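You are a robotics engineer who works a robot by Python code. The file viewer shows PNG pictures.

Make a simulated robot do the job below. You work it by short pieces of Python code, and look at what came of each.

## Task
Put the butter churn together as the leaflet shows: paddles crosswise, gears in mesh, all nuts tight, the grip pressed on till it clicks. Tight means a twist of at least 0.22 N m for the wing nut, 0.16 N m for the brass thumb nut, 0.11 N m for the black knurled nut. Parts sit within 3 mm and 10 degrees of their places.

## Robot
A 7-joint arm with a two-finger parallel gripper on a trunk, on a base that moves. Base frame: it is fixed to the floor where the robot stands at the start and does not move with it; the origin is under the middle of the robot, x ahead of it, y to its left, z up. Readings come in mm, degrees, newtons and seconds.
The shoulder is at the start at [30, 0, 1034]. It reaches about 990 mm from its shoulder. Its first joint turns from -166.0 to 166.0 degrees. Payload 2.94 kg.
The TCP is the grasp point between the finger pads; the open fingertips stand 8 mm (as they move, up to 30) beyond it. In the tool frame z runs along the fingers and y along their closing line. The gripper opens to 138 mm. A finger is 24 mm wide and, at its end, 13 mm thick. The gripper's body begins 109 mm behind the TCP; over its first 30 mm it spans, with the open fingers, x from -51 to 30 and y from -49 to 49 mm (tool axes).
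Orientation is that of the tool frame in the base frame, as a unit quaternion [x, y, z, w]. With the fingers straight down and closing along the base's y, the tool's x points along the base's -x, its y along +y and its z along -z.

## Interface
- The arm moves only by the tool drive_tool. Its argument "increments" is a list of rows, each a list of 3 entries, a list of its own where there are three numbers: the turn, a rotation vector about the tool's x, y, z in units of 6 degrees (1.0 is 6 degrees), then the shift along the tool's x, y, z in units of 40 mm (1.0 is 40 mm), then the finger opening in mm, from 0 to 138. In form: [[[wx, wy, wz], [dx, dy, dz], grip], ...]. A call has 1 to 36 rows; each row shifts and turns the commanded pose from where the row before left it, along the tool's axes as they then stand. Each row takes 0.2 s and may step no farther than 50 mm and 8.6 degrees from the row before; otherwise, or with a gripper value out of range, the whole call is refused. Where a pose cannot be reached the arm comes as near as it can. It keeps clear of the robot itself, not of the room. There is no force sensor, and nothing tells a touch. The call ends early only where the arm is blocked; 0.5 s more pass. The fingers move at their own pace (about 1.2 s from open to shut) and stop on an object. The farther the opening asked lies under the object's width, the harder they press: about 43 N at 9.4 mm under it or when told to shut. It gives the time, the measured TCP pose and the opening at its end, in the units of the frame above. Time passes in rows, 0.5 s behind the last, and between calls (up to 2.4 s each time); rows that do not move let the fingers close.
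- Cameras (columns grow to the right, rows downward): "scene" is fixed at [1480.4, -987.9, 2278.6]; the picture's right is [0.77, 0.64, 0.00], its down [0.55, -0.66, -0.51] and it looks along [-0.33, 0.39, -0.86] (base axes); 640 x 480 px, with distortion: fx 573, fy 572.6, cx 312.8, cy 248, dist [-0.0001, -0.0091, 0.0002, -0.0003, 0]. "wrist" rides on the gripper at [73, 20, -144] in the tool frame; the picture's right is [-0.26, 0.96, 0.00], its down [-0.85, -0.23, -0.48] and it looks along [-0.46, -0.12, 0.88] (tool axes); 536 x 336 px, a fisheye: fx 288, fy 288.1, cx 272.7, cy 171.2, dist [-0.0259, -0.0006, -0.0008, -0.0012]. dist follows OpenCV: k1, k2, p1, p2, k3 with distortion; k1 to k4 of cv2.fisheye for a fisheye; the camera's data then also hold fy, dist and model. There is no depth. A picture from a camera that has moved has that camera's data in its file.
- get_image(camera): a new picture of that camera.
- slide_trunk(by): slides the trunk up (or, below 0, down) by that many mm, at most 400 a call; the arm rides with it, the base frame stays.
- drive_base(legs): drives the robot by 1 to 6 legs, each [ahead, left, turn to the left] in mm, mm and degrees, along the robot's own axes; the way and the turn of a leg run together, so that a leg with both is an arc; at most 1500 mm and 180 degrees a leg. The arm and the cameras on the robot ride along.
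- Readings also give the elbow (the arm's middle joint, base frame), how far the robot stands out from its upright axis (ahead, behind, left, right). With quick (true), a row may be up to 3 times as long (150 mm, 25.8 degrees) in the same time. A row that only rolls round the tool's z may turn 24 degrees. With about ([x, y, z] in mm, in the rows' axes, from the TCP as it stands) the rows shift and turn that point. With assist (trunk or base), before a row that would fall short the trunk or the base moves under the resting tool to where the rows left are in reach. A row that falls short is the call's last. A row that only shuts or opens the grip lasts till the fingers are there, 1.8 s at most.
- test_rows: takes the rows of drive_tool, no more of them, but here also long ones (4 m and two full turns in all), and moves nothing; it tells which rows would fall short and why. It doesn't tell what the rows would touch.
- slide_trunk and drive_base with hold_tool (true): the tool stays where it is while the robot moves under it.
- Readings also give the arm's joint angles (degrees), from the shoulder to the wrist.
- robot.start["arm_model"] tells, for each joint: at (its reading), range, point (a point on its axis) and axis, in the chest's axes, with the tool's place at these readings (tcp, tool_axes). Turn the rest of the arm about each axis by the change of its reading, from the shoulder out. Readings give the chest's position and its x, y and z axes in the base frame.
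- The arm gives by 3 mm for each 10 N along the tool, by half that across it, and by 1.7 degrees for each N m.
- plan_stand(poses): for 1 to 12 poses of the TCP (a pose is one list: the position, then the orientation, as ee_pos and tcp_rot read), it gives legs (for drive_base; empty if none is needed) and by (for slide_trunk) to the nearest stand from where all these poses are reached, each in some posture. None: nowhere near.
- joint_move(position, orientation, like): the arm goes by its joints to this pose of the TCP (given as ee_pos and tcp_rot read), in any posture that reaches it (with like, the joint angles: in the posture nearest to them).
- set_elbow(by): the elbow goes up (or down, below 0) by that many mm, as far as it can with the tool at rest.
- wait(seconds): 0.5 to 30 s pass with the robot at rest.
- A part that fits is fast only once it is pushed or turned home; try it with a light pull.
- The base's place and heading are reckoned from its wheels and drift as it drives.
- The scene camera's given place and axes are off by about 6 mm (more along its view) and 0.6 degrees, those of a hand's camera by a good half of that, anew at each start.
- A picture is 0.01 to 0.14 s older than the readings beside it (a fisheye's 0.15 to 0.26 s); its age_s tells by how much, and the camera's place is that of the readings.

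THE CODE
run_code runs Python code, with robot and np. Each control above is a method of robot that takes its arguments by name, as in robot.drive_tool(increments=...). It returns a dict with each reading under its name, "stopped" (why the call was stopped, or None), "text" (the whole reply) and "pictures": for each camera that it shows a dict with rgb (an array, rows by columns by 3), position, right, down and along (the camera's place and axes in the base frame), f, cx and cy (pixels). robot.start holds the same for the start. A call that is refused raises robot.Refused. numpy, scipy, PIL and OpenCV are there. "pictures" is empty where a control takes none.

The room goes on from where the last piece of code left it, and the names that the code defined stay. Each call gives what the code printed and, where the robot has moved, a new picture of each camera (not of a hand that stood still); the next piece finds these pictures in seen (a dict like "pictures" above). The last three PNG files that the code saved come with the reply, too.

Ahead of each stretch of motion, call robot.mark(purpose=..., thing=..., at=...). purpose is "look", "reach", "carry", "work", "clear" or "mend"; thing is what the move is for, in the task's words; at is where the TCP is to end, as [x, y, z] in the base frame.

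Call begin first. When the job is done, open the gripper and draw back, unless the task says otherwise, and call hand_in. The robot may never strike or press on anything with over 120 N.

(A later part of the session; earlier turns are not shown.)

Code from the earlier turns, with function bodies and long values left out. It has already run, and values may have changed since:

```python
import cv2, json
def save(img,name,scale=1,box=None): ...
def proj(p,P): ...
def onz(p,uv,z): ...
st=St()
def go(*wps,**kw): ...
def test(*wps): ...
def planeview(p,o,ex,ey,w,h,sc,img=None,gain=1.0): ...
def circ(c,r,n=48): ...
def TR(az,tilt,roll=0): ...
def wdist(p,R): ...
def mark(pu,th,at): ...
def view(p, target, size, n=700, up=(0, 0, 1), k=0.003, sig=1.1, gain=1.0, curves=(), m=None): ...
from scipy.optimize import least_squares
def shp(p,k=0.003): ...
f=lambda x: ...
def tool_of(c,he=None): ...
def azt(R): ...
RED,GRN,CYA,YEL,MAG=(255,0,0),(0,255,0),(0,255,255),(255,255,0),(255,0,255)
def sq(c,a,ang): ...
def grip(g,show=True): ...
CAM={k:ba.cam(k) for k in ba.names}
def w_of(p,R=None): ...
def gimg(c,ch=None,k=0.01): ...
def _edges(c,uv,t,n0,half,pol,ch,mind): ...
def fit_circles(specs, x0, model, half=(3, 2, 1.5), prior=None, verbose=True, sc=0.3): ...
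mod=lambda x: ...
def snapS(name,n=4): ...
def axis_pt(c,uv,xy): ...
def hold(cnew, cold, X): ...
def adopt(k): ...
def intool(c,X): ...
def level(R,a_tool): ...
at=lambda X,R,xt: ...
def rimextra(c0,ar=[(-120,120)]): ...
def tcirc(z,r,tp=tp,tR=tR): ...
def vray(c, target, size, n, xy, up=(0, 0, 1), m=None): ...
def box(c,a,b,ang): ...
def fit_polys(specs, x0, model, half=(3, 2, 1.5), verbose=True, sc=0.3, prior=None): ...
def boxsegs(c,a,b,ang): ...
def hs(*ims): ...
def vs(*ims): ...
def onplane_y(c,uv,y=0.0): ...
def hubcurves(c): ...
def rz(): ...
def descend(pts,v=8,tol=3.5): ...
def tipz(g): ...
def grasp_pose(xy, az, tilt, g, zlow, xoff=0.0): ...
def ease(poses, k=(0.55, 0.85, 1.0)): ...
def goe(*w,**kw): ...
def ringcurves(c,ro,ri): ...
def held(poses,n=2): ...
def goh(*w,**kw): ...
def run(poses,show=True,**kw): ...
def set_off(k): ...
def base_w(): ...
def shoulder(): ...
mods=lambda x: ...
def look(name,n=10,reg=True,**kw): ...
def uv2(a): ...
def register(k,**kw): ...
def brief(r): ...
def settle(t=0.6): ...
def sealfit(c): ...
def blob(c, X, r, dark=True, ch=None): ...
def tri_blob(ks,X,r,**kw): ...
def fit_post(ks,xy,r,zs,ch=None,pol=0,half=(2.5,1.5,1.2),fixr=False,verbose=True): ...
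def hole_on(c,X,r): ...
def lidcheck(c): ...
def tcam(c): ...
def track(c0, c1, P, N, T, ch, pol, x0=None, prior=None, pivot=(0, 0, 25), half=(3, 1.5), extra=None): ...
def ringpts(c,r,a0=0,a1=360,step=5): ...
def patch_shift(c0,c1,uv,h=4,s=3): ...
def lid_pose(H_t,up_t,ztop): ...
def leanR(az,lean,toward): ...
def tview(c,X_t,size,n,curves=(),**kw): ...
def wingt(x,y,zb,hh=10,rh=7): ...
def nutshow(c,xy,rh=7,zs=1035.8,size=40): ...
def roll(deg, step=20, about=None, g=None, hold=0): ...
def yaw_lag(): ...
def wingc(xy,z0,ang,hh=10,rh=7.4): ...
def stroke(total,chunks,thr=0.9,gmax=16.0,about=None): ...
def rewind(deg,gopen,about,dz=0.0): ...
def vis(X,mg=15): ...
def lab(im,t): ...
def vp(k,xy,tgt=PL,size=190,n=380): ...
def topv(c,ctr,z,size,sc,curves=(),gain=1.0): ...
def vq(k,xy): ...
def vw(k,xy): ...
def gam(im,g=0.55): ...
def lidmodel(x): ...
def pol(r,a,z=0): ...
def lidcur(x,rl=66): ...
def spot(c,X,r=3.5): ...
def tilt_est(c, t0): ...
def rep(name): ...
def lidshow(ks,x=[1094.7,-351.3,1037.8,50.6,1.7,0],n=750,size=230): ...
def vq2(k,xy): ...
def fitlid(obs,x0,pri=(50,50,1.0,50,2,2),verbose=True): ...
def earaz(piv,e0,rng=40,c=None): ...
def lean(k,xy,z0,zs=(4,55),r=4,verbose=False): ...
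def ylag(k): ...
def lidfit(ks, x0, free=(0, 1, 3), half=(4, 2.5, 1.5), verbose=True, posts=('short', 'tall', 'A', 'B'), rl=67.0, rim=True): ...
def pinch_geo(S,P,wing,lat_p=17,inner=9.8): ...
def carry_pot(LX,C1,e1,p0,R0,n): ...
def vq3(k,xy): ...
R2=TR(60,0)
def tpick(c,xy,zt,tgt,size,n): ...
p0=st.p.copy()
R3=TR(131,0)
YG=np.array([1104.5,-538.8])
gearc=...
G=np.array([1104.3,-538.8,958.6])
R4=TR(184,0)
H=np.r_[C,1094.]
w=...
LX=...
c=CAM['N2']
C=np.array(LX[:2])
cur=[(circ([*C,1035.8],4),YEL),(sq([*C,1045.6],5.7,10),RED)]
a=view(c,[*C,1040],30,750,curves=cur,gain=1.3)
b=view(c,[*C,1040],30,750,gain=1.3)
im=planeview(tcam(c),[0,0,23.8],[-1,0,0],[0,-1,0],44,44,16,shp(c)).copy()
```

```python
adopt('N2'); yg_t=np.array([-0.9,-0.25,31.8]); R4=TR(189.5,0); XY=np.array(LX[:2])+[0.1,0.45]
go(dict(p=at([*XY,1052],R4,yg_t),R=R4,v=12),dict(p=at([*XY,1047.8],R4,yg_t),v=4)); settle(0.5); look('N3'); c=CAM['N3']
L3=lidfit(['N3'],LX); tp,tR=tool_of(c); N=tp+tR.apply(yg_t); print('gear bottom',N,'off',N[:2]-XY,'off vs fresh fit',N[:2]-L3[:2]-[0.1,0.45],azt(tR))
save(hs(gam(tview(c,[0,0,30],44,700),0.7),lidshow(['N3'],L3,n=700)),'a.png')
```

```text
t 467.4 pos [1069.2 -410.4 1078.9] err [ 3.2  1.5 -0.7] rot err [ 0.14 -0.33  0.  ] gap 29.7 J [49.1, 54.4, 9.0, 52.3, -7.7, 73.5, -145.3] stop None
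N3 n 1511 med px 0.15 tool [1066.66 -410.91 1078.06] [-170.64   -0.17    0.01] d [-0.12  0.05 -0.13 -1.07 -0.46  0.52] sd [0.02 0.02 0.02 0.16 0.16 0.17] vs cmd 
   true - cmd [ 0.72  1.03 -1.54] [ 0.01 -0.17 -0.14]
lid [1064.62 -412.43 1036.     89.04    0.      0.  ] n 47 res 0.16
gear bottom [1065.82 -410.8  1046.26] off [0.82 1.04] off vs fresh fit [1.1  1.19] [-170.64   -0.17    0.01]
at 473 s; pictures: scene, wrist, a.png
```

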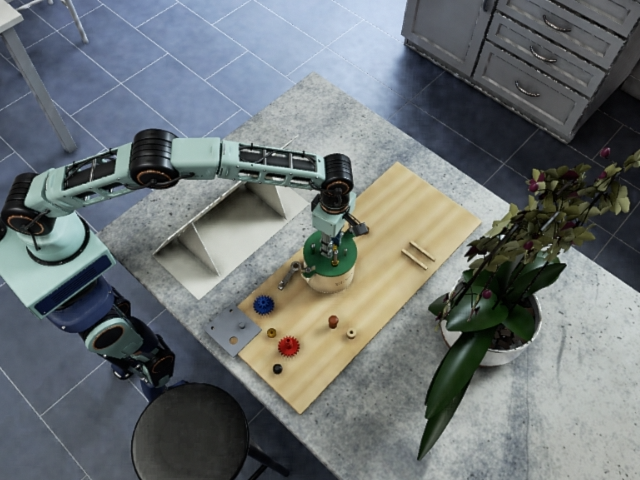

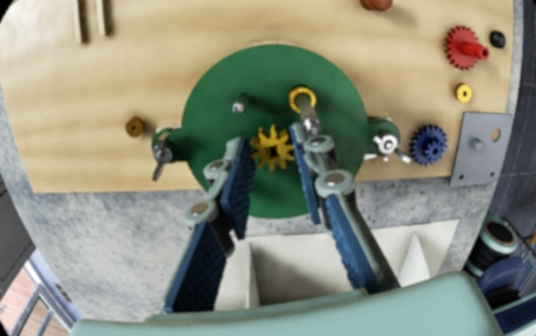

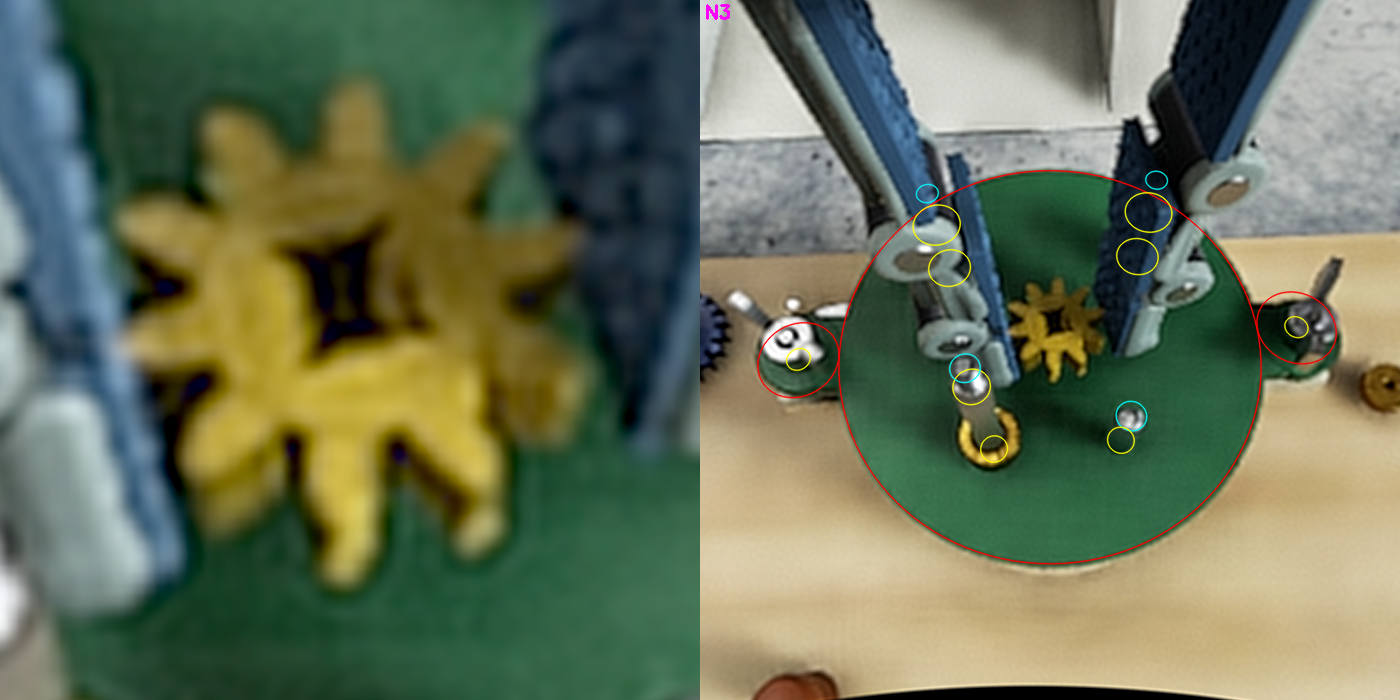

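```python
adopt('N3'); XY=XY+[-0.15,-0.05]
ok=descend([at([*XY,z],R4,yg_t) for z in (1046.3,1042.5,1039,1036.3)],v=3,tol=1.6)
settle(0.5); look('N4'); c=CAM['N4']; tp,tR=tool_of(c); N=tp+tR.apply(yg_t); print('gear bottom',N,'off',N[:2]-XY)
save(hs(gam(tview(c,[0,0,30],44,700),0.7),lidshow(['N4'],L3,n=700)),'a.png')
```

```text
at [1065.8 -412.  1078.1] lag [ 0.79 -0.61  1.2 ] gap 29.7
at [1065.8 -412.  1074.3] lag [ 1.59 -1.02  0.4 ] gap 29.7
at [1065.8 -412.  1070.8] lag [0.9  0.29 2.  ] gap 29.7
BLOCKED?
N4 n 1484 med px 0.15 tool [1065.61 -411.77 1071.65] [-170.66   -0.18   -0.  ] d [-0.09  0.13 -0.22 -1.25  0.32  0.44] sd [0.02 0.02 0.02 0.15 0.16 0.16] vs cmd 
   true - cmd [-0.17  0.22  0.85] [ 0.02 -0.01 -0.02]
gear bottom [1064.78 -411.66 1039.85] off [-0.08  0.24]
at 484 s; pictures: scene, wrist, a.png
```

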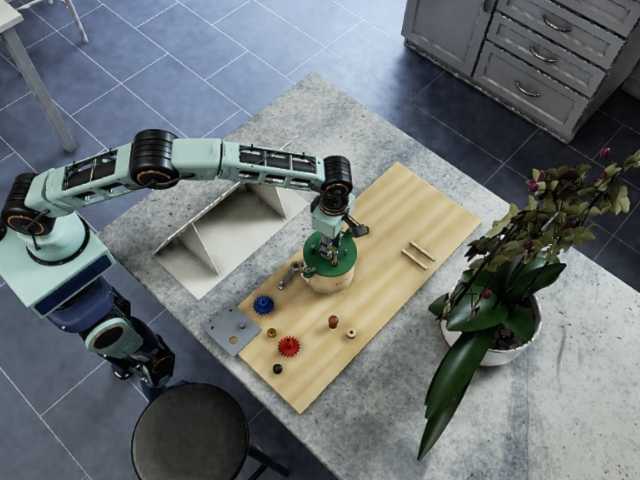

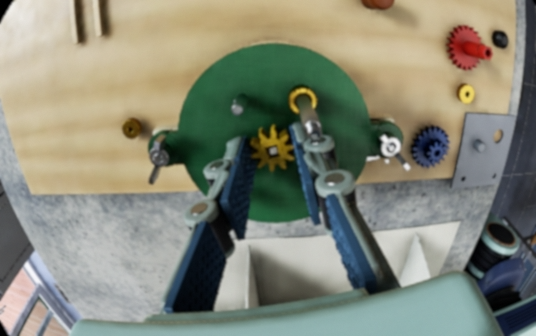

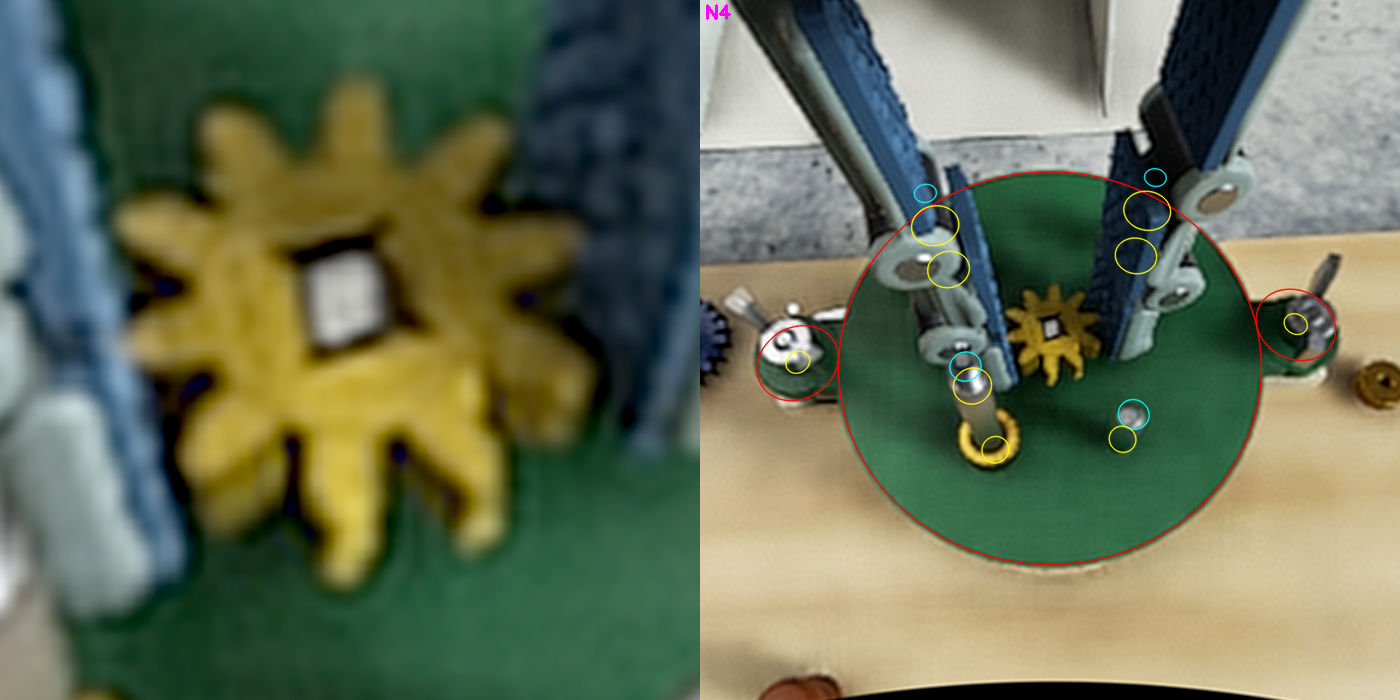

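```python
descend([at([*XY,z],R4,yg_t) for z in (1036,1033.8)],v=3,tol=9)
settle(0.5); look('N5'); c=CAM['N5']; tp,tR=tool_of(c); N=tp+tR.apply(yg_t); print('gear bottom',N,'off',N[:2]-XY)
BG=np.array([1002,-594,940.])
print(vis(BG)[:14])
ks=['J2','K1','N1','K22','L6','K18','B1','B2']
ims=[lab(view(CAM[k],BG,80,400),k) for k in ks]
save(vs(hs(*ims[:4]),hs(*ims[4:])),'b.png')
save(hs(gam(tview(c,[0,0,30],44,600),0.7),lidshow(['N5'],L3,n=600)),'a.png')
```

```text
at [1065.8 -412.  1067.8] lag [ 2.19 -0.52  2.1 ] gap 29.7
at [1065.8 -412.  1065.6] lag [ 3.69 -0.02  3.6 ] gap 29.7
N5 n 1447 med px 0.14 tool [1066.18 -411.83 1067.6 ] [-170.65   -0.19    0.07] d [-0.13  0.02 -0.29 -0.04 -0.27  0.88] sd [0.02 0.03 0.02 0.15 0.16 0.16] vs cmd 
   true - cmd [0.39 0.16 2.  ] [-0.05 -0.03 -0.01]
gear bottom [1065.36 -411.75 1035.8 ] off [0.5  0.14]
[(189, 'J2', [339.0, 37.0], 77), (220, 'B2', [376.0, 168.0], 37), (230, 'N1', [424.0, 136.0], 54), (253, 'B1', [352.0, 125.0], 46), (292, 'K18', [164.0, 50.0], 69), (293, 'K19', [162.0, 54.0], 69), (294, 'K20', [162.0, 55.0], 68), (304, 'L6', [146.0, 84.0], 64), (317, 'L5', [139.0, 116.0], 60), (319, 'K11', [114.0, 34.0], 59), (323, 'K21', [176.0, 163.0], 58), (326, 'H2', [122.0, 266.0], 30), (326, 'K17', [349.0, 177.0], 57), (327, 'K22', [194.0, 178.0], 57)]
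at 494 s; pictures: scene, wrist, b.png, a.png
```

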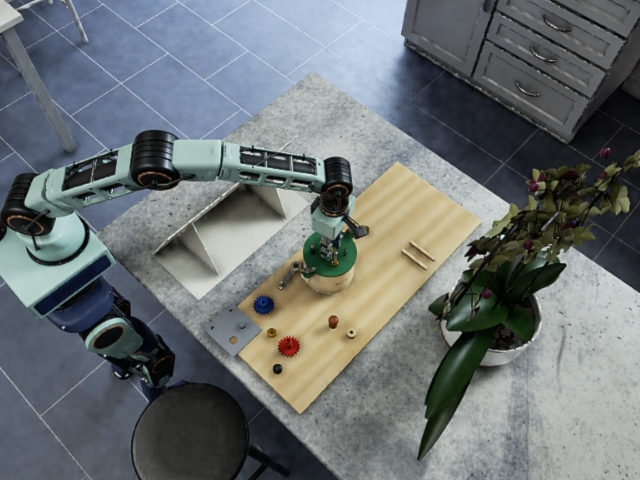

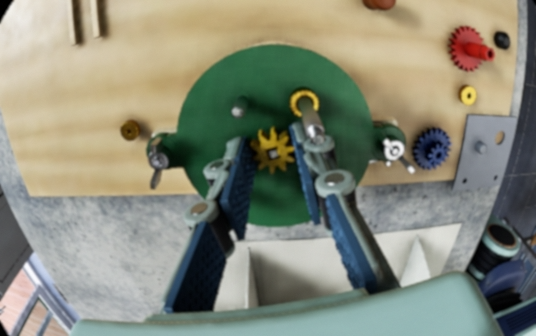

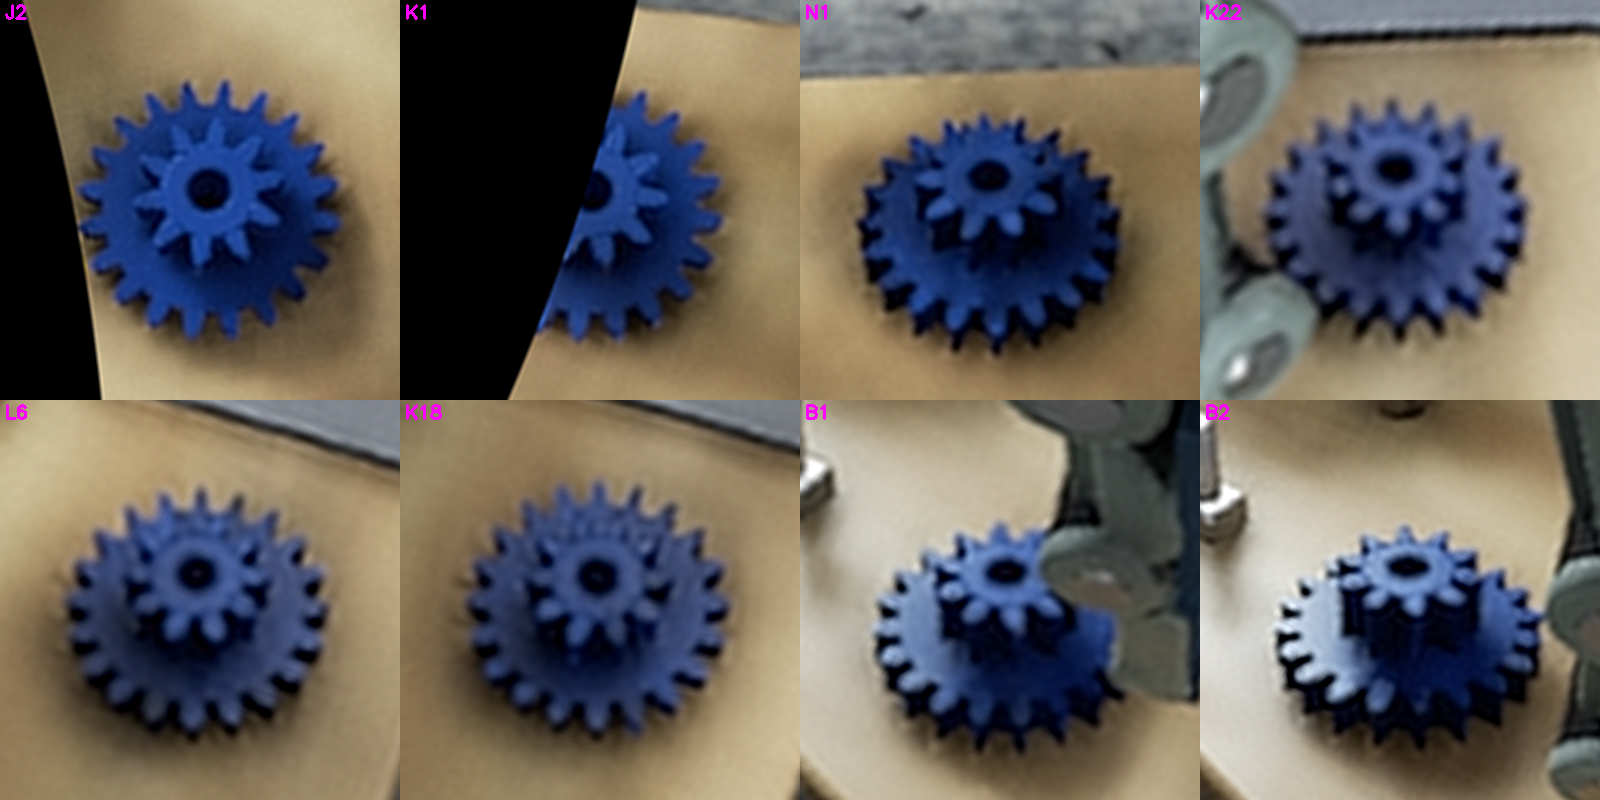

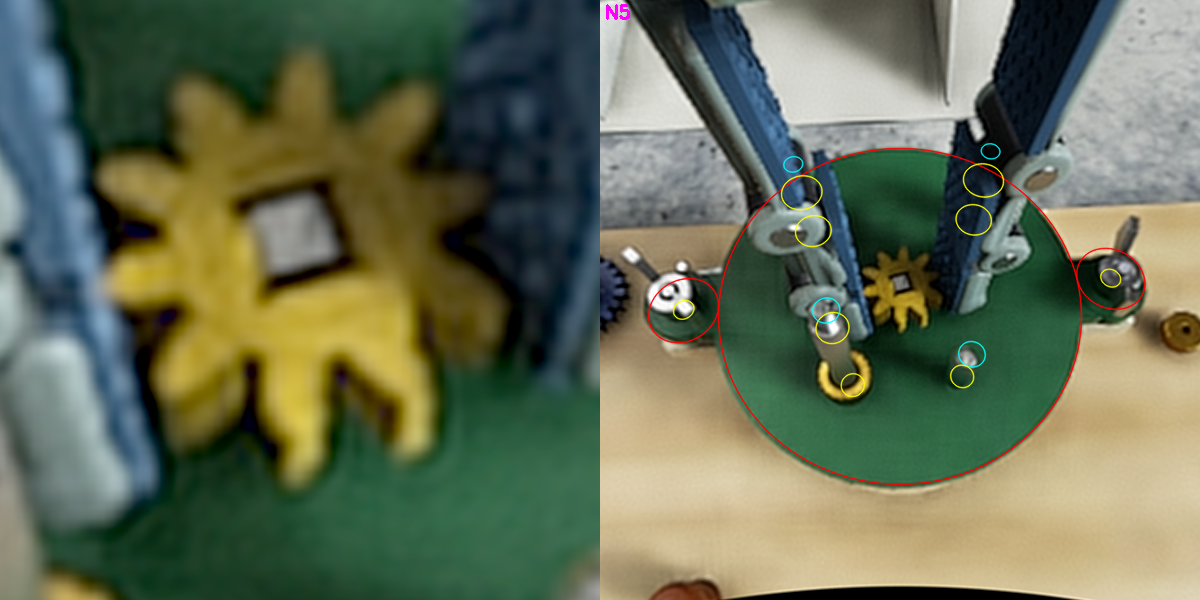

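```python
BT=tri_blob(['J2','N1','K22','L6','K18','B2'],[1002,-594,950],4.2)
def gearfit(c,ctr,z,N,rt,rr,ch,sc=8,arc=None,free_z=False,verbose=True):
    # phase and centre of a gear's top face from its colour mask, far half weighted
    im=shp(c,0.006) if c['model']=='fisheye' else c['f32']; g=(im.astype(np.float32)@np.array(ch,np.float32))/(im.sum(2)+40)
    d=np.array(ctr[:2])-c['position'][:2]; a0=np.degrees(np.arctan2(d[1],d[0])); A=np.arange(0,360,1.)
    if arc is not None: A=A[np.abs((A-a0+180)%360-180)<arc]
    out=[]
    for r in np.linspace(rr+0.35*(rt-rr),rt-0.25*(rt-rr),4):
        P=np.c_[ctr[0]+r*np.cos(np.radians(A)),ctr[1]+r*np.sin(np.radians(A)),0*A+z]; uv=proj(c,P).astype(np.float32)
        v=cv2.remap(g,uv[None,:,0],uv[None,:,1],cv2.INTER_CUBIC)[0]; out.append(((v-v.mean())*np.exp(1j*N*np.radians(A))).mean())
    s=np.mean(out); ph=np.degrees(np.angle(s))/N%(360/N)
    if verbose: print('phase %.1f amp %.3f'%(ph,abs(s)))
    return ph
for k in ['J2','K18','L6','N1']:
    print(k,end=' '); gearfit(CAM[k],BT,934.8,20,27.3,22,(-1,0,1),arc=110 if k!='J2' else None)
ph=gearfit(CAM['J2'],BT,934.8,20,27.3,22,(-1,0,1))
c=CAM['J2']
save(hs(topv(c,BT,934.8,64,11,[(gearc(BT,0,20,27.5,22,ph),RED)],gain=1.4),topv(c,BT,BT[2],64,11,[(gearc(BT,0,10,15,9.4,ph),RED),(circ(BT,4.5),GRN)],gain=1.6)),'a.png')
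cur=[(circ([BT[0],BT[1],z],r),col) for z,r,col in [(926.8,27.5,GRN),(934.8,27.5,RED),(934.8,15,YEL),(BT[2],15,YEL)]]
RG=np.array([1126,-637,950.]); print(vis(RG)[:10])
save(hs(view(CAM['B2'],[BT[0],BT[1],938],70,700,curves=cur,gain=1.3),view(CAM['B2'],RG,90,700,gain=1.2)),'b.png')
```

```text
[1002.81 -595.55  948.57] [0.2  0.86 0.1  0.36 0.3  0.  ]
J2 phase 15.4 amp 0.126
K18 phase 15.3 amp 0.038
L6 phase 16.0 amp 0.051
N1 phase 17.1 amp 0.064
phase 15.4 amp 0.126
[(152, 'C2', [378.0, 71.0], 57), (195, 'C1', [350.0, 47.0], 64), (230, 'A3', [68.0, 44.0], 51), (230, 'A4', [66.0, 47.0], 51), (240, 'J2', [434.0, 180.0], 47), (285, 'B2', [274.0, 254.0], 26), (312, 'B1', [266.0, 212.0], 34), (318, 'K17', [435.0, 98.0], 56), (319, 'K16', [429.0, 93.0], 57), (320, 'K15', [435.0, 107.0], 56)]
at 494 s; pictures: a.png, b.png
```

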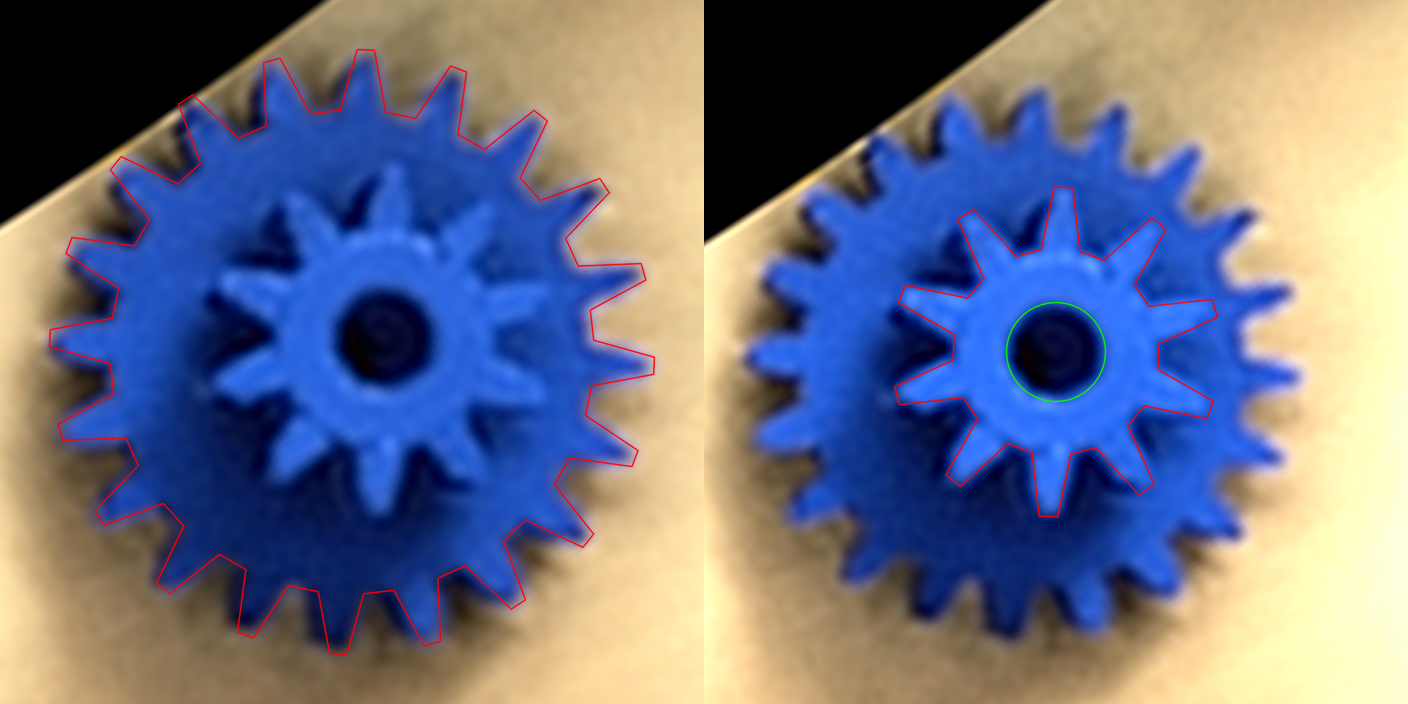

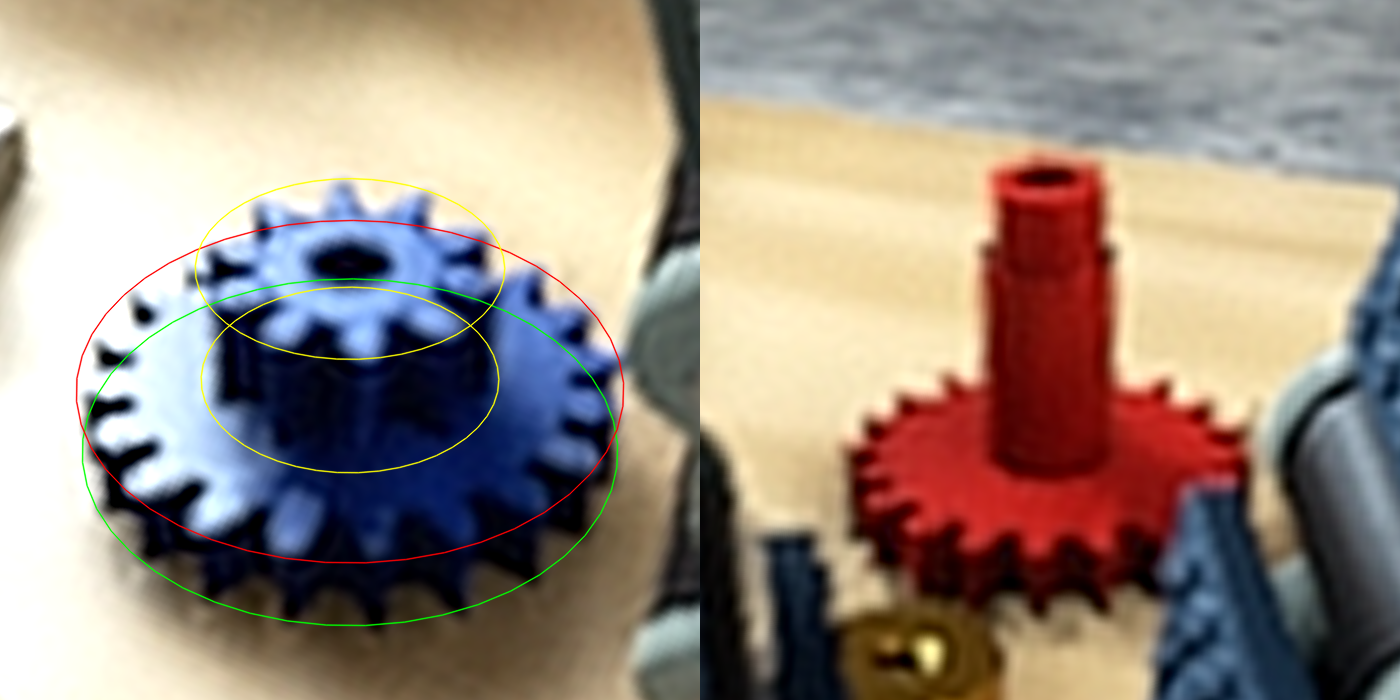

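```python
adopt('N5'); p0=st.p.copy(); st.p=st.p-[0,0,2.0]
R5=TR(51.4,5); BXY=BT[:2].copy()
# tool point (0,0,25) on the gear's axis at the pinion's mid height
bl_g=np.array([0,0,24.5]); G=at([*BXY,943.8],R5,bl_g); H=G+[0,0,24]
mark('clear','yellow gear',p0+[0,0,45])
w=[dict(p=p0,R=R4,g=40,n=1),dict(p=p0+[0,0,2],n=1),dict(p=p0+[0,0,45],v=43),dict(p=[1040,-470,1116],R=TR(172,0),g=43),dict(p=[1005,-585,1050],R=TR(80,4)),dict(p=H+[0,1,18],R=R5),dict(p=H,v=18)]
if test(*w):
    go(*w[:3],show=False); mark('reach','blue gear',G); go(*w[3:]); settle(0.5); look('O1'); c=CAM['O1']; print(tool_of(c)[0],azt(tool_of(c)[1]),st.gap)
    print(hole_on(c,BT,4.4)); gearfit(c,BT,935.3,20,27.3,22,(-1,0,1),arc=None)
    snapS('S22')
    save(hs(topv(c,BT,BT[2]+0.4,64,11,[(gearc(BT,0,10,15,9.4,15.4),RED),(circ(BT,4.5),GRN)],gain=1.4),lidshow(['S22'],LX,n=704)),'a.png')
```

```text
every row is in reach
t 500.8 pos [1004.9 -598.7  991.1] err [ 3.5 -1.4 -1.1] rot err [0.23 0.01 0.47] gap 43.1 J [43.3, 35.1, -18.6, 107.3, 22.0, 36.4, -41.7] stop None
O1 n 934 med px 0.15 tool [1001.47 -596.8   991.98] [51.73  5.22  0.22] d [ 0.11 -0.08 -0.25 -2.76  1.38 -0.13] sd [0.02 0.02 0.02 0.13 0.13 0.12] vs cmd 
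   true - cmd [-0.01  0.41 -0.23] [0.3  0.04 0.33]
[1001.47 -596.8   991.98] [51.73  5.22  0.22] 43.1
[1002.87 -595.01  948.57]
phase 15.1 amp 0.065
at 502 s; pictures: scene, wrist, a.png
```

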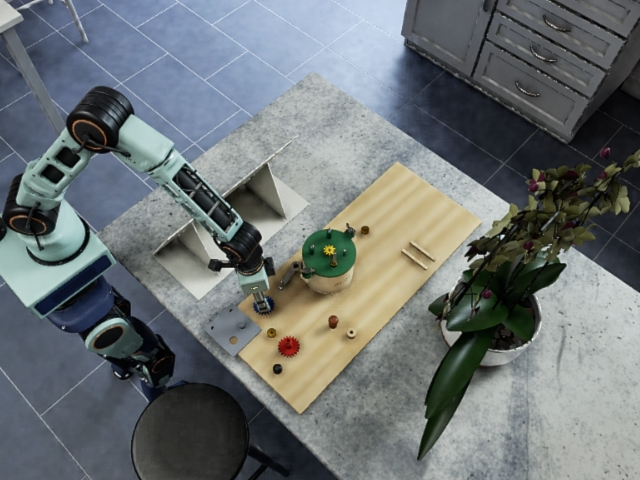

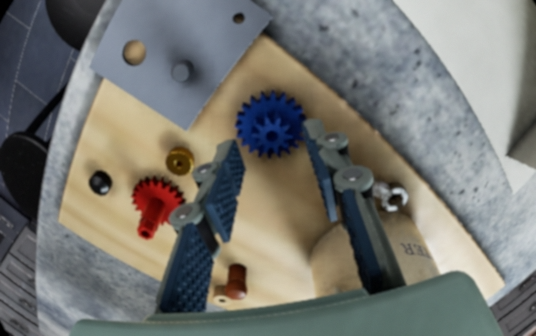

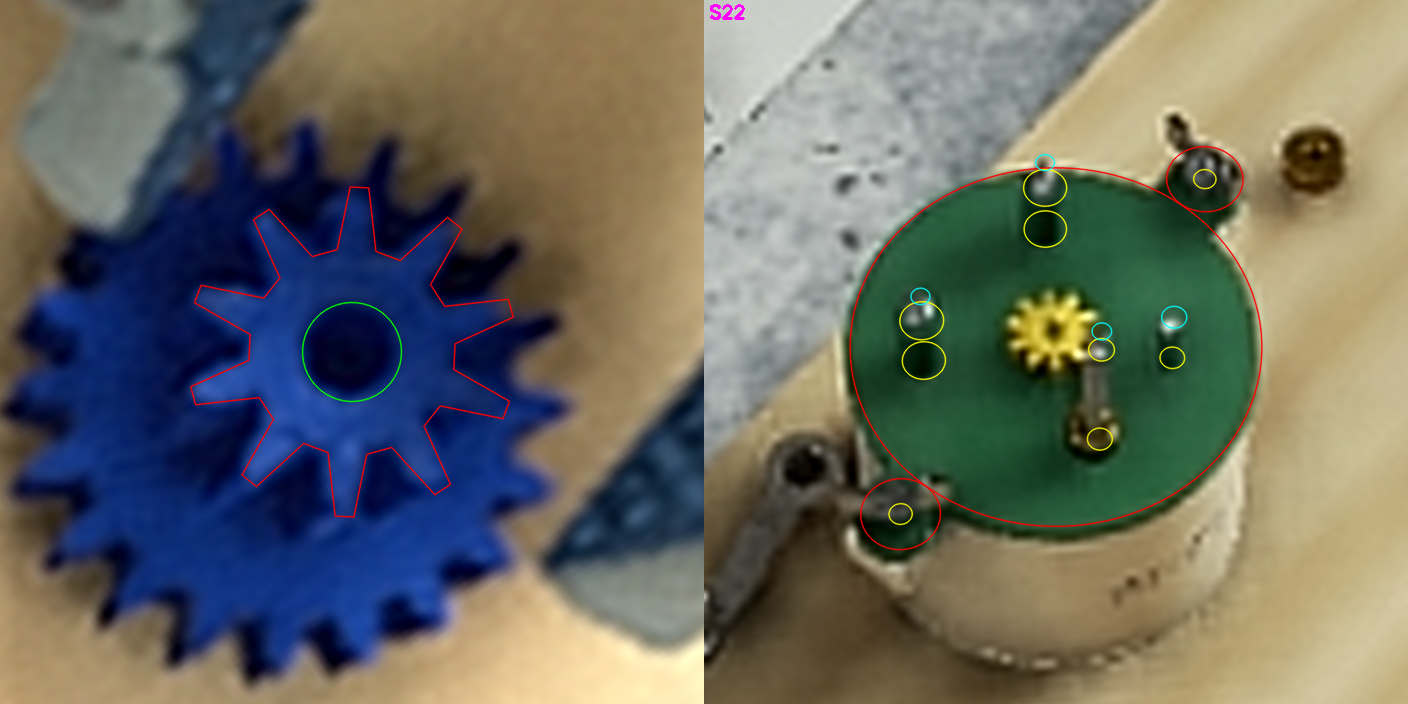

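```python
adopt('O1'); BXY=np.array([1002.8,-595.3]); G=at([*BXY,943.8],R5,bl_g)
go(dict(p=G+[0,0,7],R=R5,v=17),dict(p=G,v=7),show=False); print(w_of(st.mp)-st.p); grip(0)
bl_t=R5.inv().apply(np.r_[BXY,926.8]-G); bl_a=R5.inv().apply([0,0,1.]); print(bl_t,bl_a)
LX=lidfit(['S22'],LX); T=lidmodel(LX); SPo=T(pol(38.2,-60)); R6=TR(37,5)
H=at([SPo[0],SPo[1]+1,1080],R6,bl_t)
w=[dict(p=G+[0,0,25],v=25),dict(p=[1020,-545,1110],R=TR(45,5)),dict(p=[1060,-460,1160],R=R6),dict(p=H+[-4,0,36]),dict(p=H+[0,0,12],v=24),dict(p=H,v=12)]
print(wdist(H+[0,0,36],R6))
if 25<st.gap<32 and test(*w):
    mark('carry','blue gear',at([*SPo[:2],1036],R6,bl_t)); go(*w); settle(0.6); look('O2'); c=CAM['O2']; print(tool_of(c)[0],azt(tool_of(c)[1]),st.gap)
    LX=lidfit(['O2'],LX,posts=('tall','A','B'))
    save(lidshow(['O2'],LX,n=1000,size=190),'a.png')
```

```text
[ 1.07 -0.48  0.09]
t 503.4 pos [1002.9 -597.7  968.1] err [ 1.5 -0.7 -0.1] rot err [ 0.35  0.08 -0.04] gap 28.3 J [44.1, 37.8, -17.2, 107.5, 23.4, 33.4, -42.3] stop None
[ 1.48 -0.   41.44] [-0.09  0.   -1.  ]
lid [1064.56 -414.52 1036.     87.42    0.      0.  ] n 108 res 0.18
694.3761734863498
every row is in reach
t 507.1 pos [1097.6 -397.1 1121.6] err [0.9 0.1 0.2] rot err [ 0.08 -0.17 -0.12] gap 28.3 J [36.6, 56.8, -24.8, 43.6, 21.1, 77.6, -4.7] stop None
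O2 n 2232 med px 0.11 tool [1096.28 -395.55 1120.72] [36.86  5.24 -0.08] d [ 0.17 -0.08 -0.14 -3.15  0.11 -0.03] sd [0.01 0.01 0.01 0.08 0.1  0.05] vs cmd 
   true - cmd [-0.48  1.67 -0.69] [ 0.08 -0.24 -0.14]
[1096.28 -395.55 1120.72] [36.86  5.24 -0.08] 28.3
lid [1064.23 -414.16 1036.     88.48    0.      0.  ] n 72 res 0.20
at 508 s; pictures: scene, wrist, a.png
```

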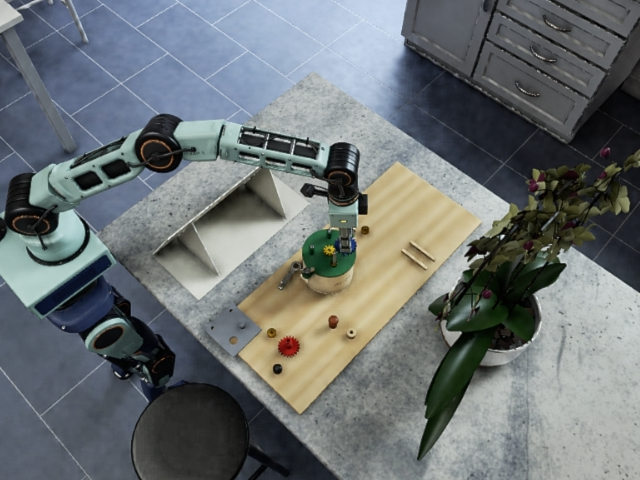

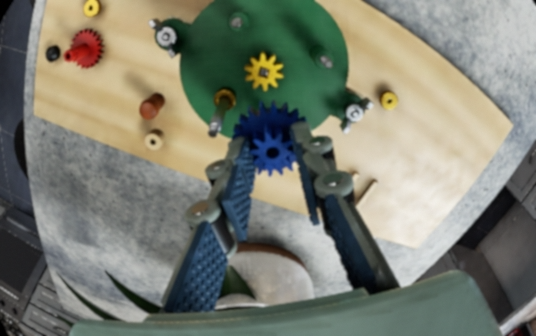

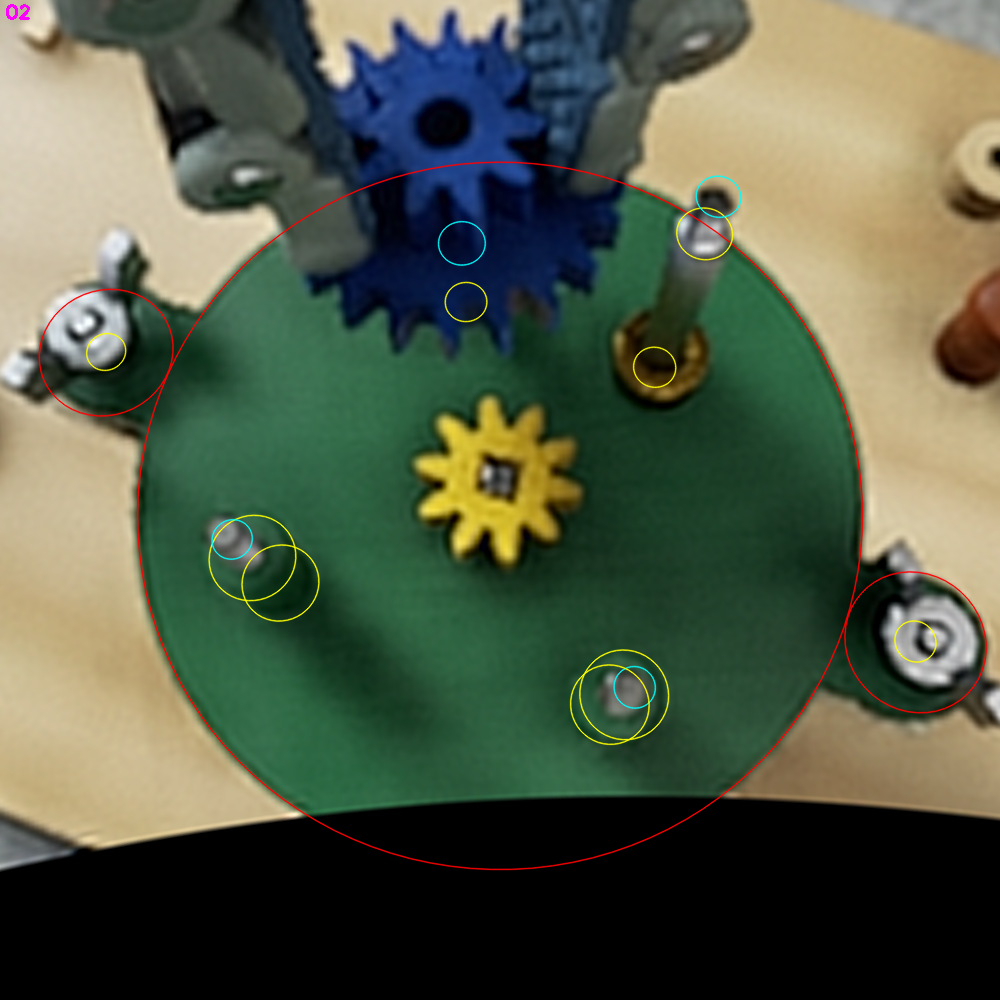

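```python
GEO=dict(short=[38.2,-60],tall=[38.2,-120],A=[43.4,43],B=[43.4,137])
PZ=dict(short=(4,np.arange(6,25,1.5)),tall=(4,np.arange(16,56,2.)),A=(3,np.arange(29,41,1.)),B=(3,np.arange(29,41,1.)))
def geo_pts(c,x,G,posts,A0,SP,rl=67.0):
    T=lidmodel(x); out=[]
    a=np.arange(-180,180,4.); a=a[(np.abs((a-A0+180)%360-180)<SP)&(np.abs(np.abs(a)-90)<74)]
    N=np.c_[np.cos(np.radians(a)),np.sin(np.radians(a)),0*a]; P=T(N*rl); out.append((P,T(N*(rl+1))-P,T(np.c_[-N[:,1],N[:,0],0*a]+N*rl)-P,-1))
    for k in posts:
        r,Z=PZ[k]; Q=T(np.array(pol(*G[k]))+np.c_[0*Z,0*Z,Z]); d=Q[:,:2]-c['position'][:2]; D=np.linalg.norm(d,axis=1)[:,None]; d=d/D
        for sg in(-1,1):
            s_=np.clip(r/D,0,.9); N=np.c_[np.c_[-d[:,1],d[:,0]]*sg*np.sqrt(1-s_**2)-d*s_,0*Z]; out.append((Q+r*N,N,np.tile([0,0,1.],(len(Z),1)),1))
    return out
V={'L7':([1066.1,-410.8,87.5],'short tall A B'),'L8':([1065.9,-411,87.5],'short tall A'),'K17':([1067.7,-407.3,74],'short tall A B'),'K21':([1115,-440,32],'short A B'),'K22':([1124.2,-459,17.7],'short A B'),
'L1':([1121.8,-461.2,17.4],'tall A B'),'L5':([1076.6,-405.9,74.9],'tall A B'),'M2':([1064.9,-409.8,87.6],'tall A'),'M4':([1064.8,-409.9,87.2],'A B'),'N2':([1064.9,-412.3,88],'short tall'),'N3':([1064.6,-412.4,88],'short tall'),
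'O2':([1064.2,-414.2,88],'tall A'),'H7':([1142.6,-366.6,87.4],'short tall'),'H11':([1142.6,-366.6,87.4],'short tall'),'G7':([1142.6,-366.6,87.4],'short tall'),'H8':([1142.6,-366.6,87.4],'A B')}
keys=list(V); full=lambda k,v:[v[0],v[1],1036+(0.5 if k=='K17' else 0),v[2],0.5 if k=='K17' else 0,0]
par=np.r_[[38.2,-60,38.2,-120,43.4,43,43.4],np.concatenate([V[k][0] for k in keys])]
getG=lambda p:dict(short=p[0:2],tall=p[2:4],A=p[4:6],B=[p[6],180-p[5]])
AS={}
for k in keys:
    d=np.array(V[k][0][:2])-CAM[k]['position'][:2]; AS[k]=(np.degrees(np.arctan2(d[1],d[0]))-V[k][0][2],180 if np.linalg.norm(d)<50 else 95)
for hf in(3,2,1.5):
    obs={}
    for j,k in enumerate(keys):
        c=CAM[k]; o=[]
        for P,N,Tn,pl in geo_pts(c,full(k,par[7+3*j:10+3*j]),getG(par),V[k][1].split(),*AS[k]):
            uv=proj(c,P); ins=(uv[:,0]>6)&(uv[:,0]<530)&(uv[:,1]>6)&(uv[:,1]<330)
            e,n,ok=_edges(c,uv,proj(c,P+Tn*.1)-uv,proj(c,P+N*.1)-uv,hf,pl,(-1,1.0,0),3); o.append((ok&ins,e,n))
        obs[k]=o
    def f(p):
        out=[]
        for j,k in enumerate(keys):
            c=CAM[k]
            for (P,_,_,_),(ok,e,n) in zip(geo_pts(c,full(k,p[7+3*j:10+3*j]),getG(p),V[k][1].split(),*AS[k]),obs[k]): out.append(((proj(c,P)-e)*n).sum(1)[ok])
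        return np.concatenate(out)
    r=least_squares(f,par,loss='cauchy',f_scale=0.4); par=r.x
print(np.round(par[:7],2),np.median(np.abs(r.fun)))
for j,k in enumerate(keys): print(k,np.round(par[7+3*j:10+3*j],2))
c=CAM['O2']
print('shaft',hole_on(c,[1064.3,-414.2,1045.6],4))
def vq4(xy): return vray(c,[LX[0],LX[1],1030],190,1000,xy)
for nm,xy,z in [('A',(229,534),1077.3),('B',(630,691),1077.3),('n1',(87,324),1049),('n2',(934,637),1049),('talltop',(716,199),1105.8),('yellow',(498,479),1045)]:
    X=onz(c,vq4(xy),z); d=X[:2]-LX[:2]; print(nm,np.round(X,1),'r %.1f az %.1f'%(np.linalg.norm(d),np.degrees(np.arctan2(d[1],d[0]))))
```

```text
[  38.25  -59.77   38.24 -119.68   43.92   43.53   43.8 ] 0.18829585586742775
L7 [1066.19 -410.76   86.78]
L8 [1066.02 -411.01   86.86]
K17 [1067.66 -407.46   73.89]
K21 [1116.04 -438.77   32.68]
K22 [1124.15 -459.38   17.84]
L1 [1121.85 -461.51   17.45]
L5 [1076.67 -406.01   74.91]
M2 [1065.57 -409.17   87.77]
M4 [1065.29 -409.33   87.01]
N2 [1064.9  -412.55   88.91]
N3 [1064.66 -412.51   88.81]
O2 [1064.63 -414.     87.82]
H7 [1142.04 -366.96   86.56]
H11 [1141.83 -368.86   87.42]
G7 [1141.53 -368.97   87.83]
H8 [1142.68 -368.31   87.3 ]
shaft [1064.91 -414.31 1045.6 ]
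A [1036.1 -380.9 1077.3] r 43.5 az 130.3
B [1033.  -444.7 1077.3] r 43.7 az -135.6
n1 [1067.1 -334.8 1049. ] r 79.4 az 87.9
n2 [1061.  -493.1 1049. ] r 79.0 az -92.3
talltop [1096.4 -434.  1105.8] r 37.8 az -31.6
yellow [1064.5 -413.8 1045. ] r 0.4 az 57.3
at 508 s; pictures: none, as the robot has not moved
```

```python
c=CAM['O2']; tp,tR=tool_of(c); LX=np.array([1064.6,-414.1,1036,87.8,0,0]); SPo=np.r_[LX[:2],1035.8]+pol(38.25,87.8-59.77)
Bb=tp+tR.apply(bl_t); Bt=tp+tR.apply(bl_t+22.2*bl_a); print('bottom',Bb,'top',Bt); Hh=hole_on(c,Bt,4.4); print('hole',Hh,Hh-Bt)
phy=gearfit(c,[1064.6,-414.0],1045,10,15,9.4,(1,0.3,-1.3))
Bm=tp+tR.apply(bl_t+8.6*bl_a)
php=gearfit(c,Hh,Bt[2],10,15,9.4,(-1,0,1.)); exp=15.3+azt(tR)[0]-51.6; print('expected blue phase',exp%18,exp%36)
d=Hh-Bt
save(hs(topv(c,Bm,Bm[2],70,10,[(gearc(Bm+d,0,20,27.5,22,exp),RED)],gain=1.6),topv(c,Bt,Bt[2],70,10,[(gearc(Bt+d,0,10,15,9.4,exp),RED),(circ(Bt+d,4.5),GRN)],gain=1.6)),'a.png')
save(topv(c,LX,1045,44,14,[(gearc([1064.6,-414.0],0,10,15,9.4,phy),RED)]),'b.png')
```

```text
bottom [1098.17 -394.21 1079.32] top [1098.07 -394.24 1101.52]
hole [1097.59 -394.51 1101.52] [-0.49 -0.26  0.  ]
phase 26.6 amp 0.037
phase 3.6 amp 0.012
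expected blue phase 0.5599999999999952 0.5599999999999952
at 508 s; pictures: a.png, b.png
```

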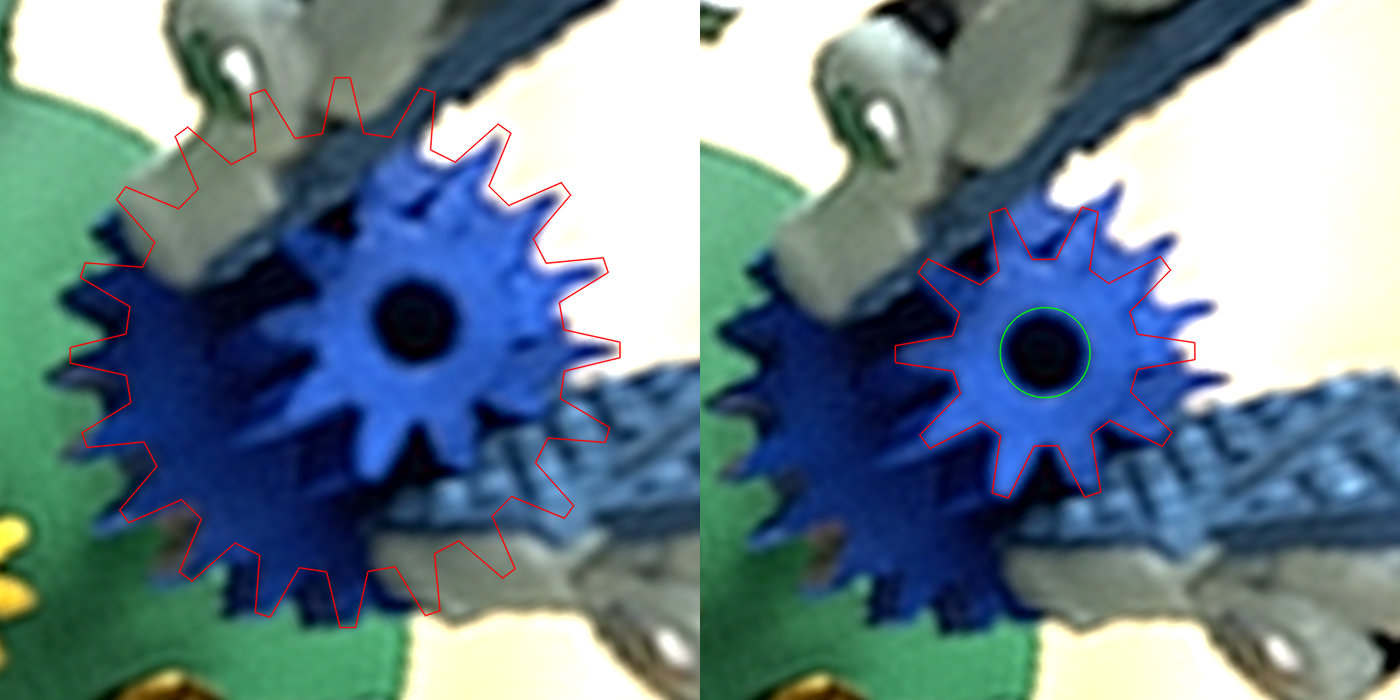

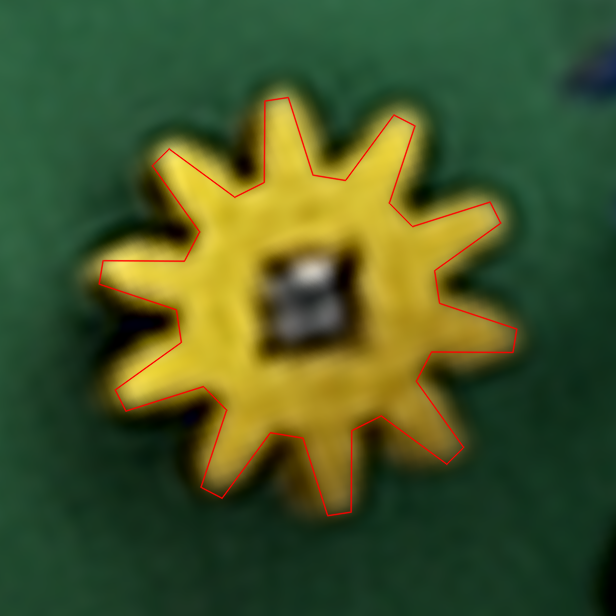

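```python
adopt('O2'); bl_t=bl_t+tR.inv().apply([-0.45,-0.25,0]); R6=TR(38.1,5); XY=SPo[:2].copy()
go(dict(p=at([*XY,1070],R6,bl_t),R=R6,v=10),dict(p=at([*XY,1065],R6,bl_t),v=5)); settle(0.5); look('O3'); c=CAM['O3']
L3=lidfit(['O3'],LX,free=(0,1),posts=('tall','A')); L2_=lidfit(['O2'],LX,free=(0,1),posts=('tall','A'))
tp,tR=tool_of(c); N=tp+tR.apply(bl_t); print('gear bottom',N,'off',N[:2]-XY,'lid shift',L3[:2]-L2_[:2],azt(tR))
print(hole_on(c,[1064.3,-414.2,1045.6],4))
```

```text
t 508.5 pos [1098.3 -399.7 1106.9] err [ 1.2 -2.5  0.5] rot err [-0.36  0.27 -0.14] gap 28.3 J [36.7, 57.2, -24.4, 45.0, 21.0, 76.3, -6.2] stop None
O3 n 2166 med px 0.11 tool [1096.55 -398.4  1106.62] [37.87  4.72 -0.12] d [ 0.13 -0.07 -0.2  -2.36  2.02 -0.28] sd [0.01 0.01 0.01 0.07 0.09 0.05] vs cmd 
   true - cmd [-0.58 -1.22  0.22] [-0.27  0.15 -0.23]
lid [1064.03 -413.68 1036.     87.8     0.      0.  ] n 57 res 0.21
lid [1064.06 -413.84 1036.     87.8     0.      0.  ] n 58 res 0.19
gear bottom [1097.68 -397.54 1065.21] off [-0.68 -1.42] lid shift [-0.03  0.16] [37.87  4.72 -0.12]
[1065.49 -413.78 1045.6 ]
at 509 s; pictures: scene, wrist
```

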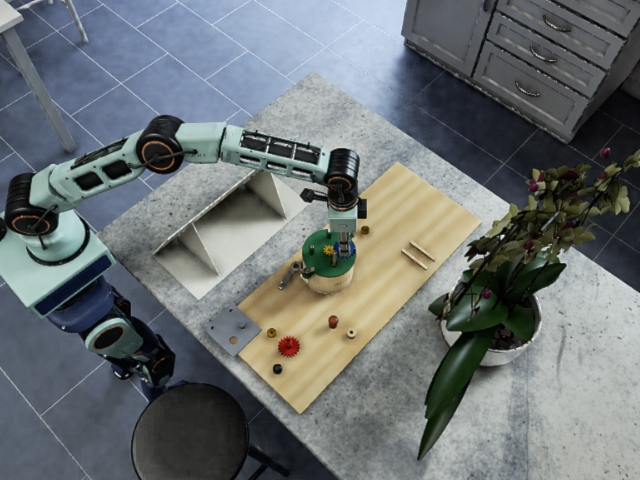

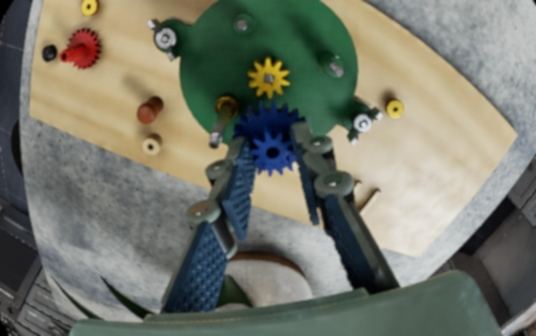

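```python
adopt('O3'); set_off('O3'); XY=XY+[0,0.1]
go(dict(p=at([*XY,1063.5],R6,bl_t),R=R6,v=3),show=False)
ok=descend([at([*XY,z],R6,bl_t) for z in (1058,)],v=3,tol=2.2)
if ok: ok=descend([at([*XY,z],R6,bl_t) for z in (1048,)],v=5,tol=2.2)
settle(0.5); look('O4'); c=CAM['O4']; tp,tR=tool_of(c); N=tp+tR.apply(bl_t); print('gear bottom',N,'off',N[:2]-XY,azt(tR))
phy=gearfit(c,[1064.6,-414.0],1045,10,15,9.4,(1,0.3,-1.3))
save(view(c,[1080,-405,1048],90,900,gain=1.4),'a.png')
```

```text
OFF [array([3.88, 5.59, 0.  ]), -0.06190415997451748]
at [1097.1 -397.1 1099.4] lag [-0.58  1.02  0.8 ] gap 28.3
at [1097.1 -397.1 1089.4] lag [-0.38  2.52  0.9 ] gap 28.3
O4 n 2115 med px 0.12 tool [1098.12 -396.96 1091.01] [38.41  4.95  0.15] d [ 0.03  0.02 -0.33 -0.21 -1.49  0.45] sd [0.01 0.01 0.01 0.07 0.09 0.05] vs cmd 
   true - cmd [0.99 0.12 1.6 ] [0.09 0.13 0.31]
gear bottom [1099.25 -395.83 1049.6 ] off [0.89 0.19] [38.41  4.95  0.15]
phase 26.0 amp 0.037
at 518 s; pictures: scene, wrist, a.png
```

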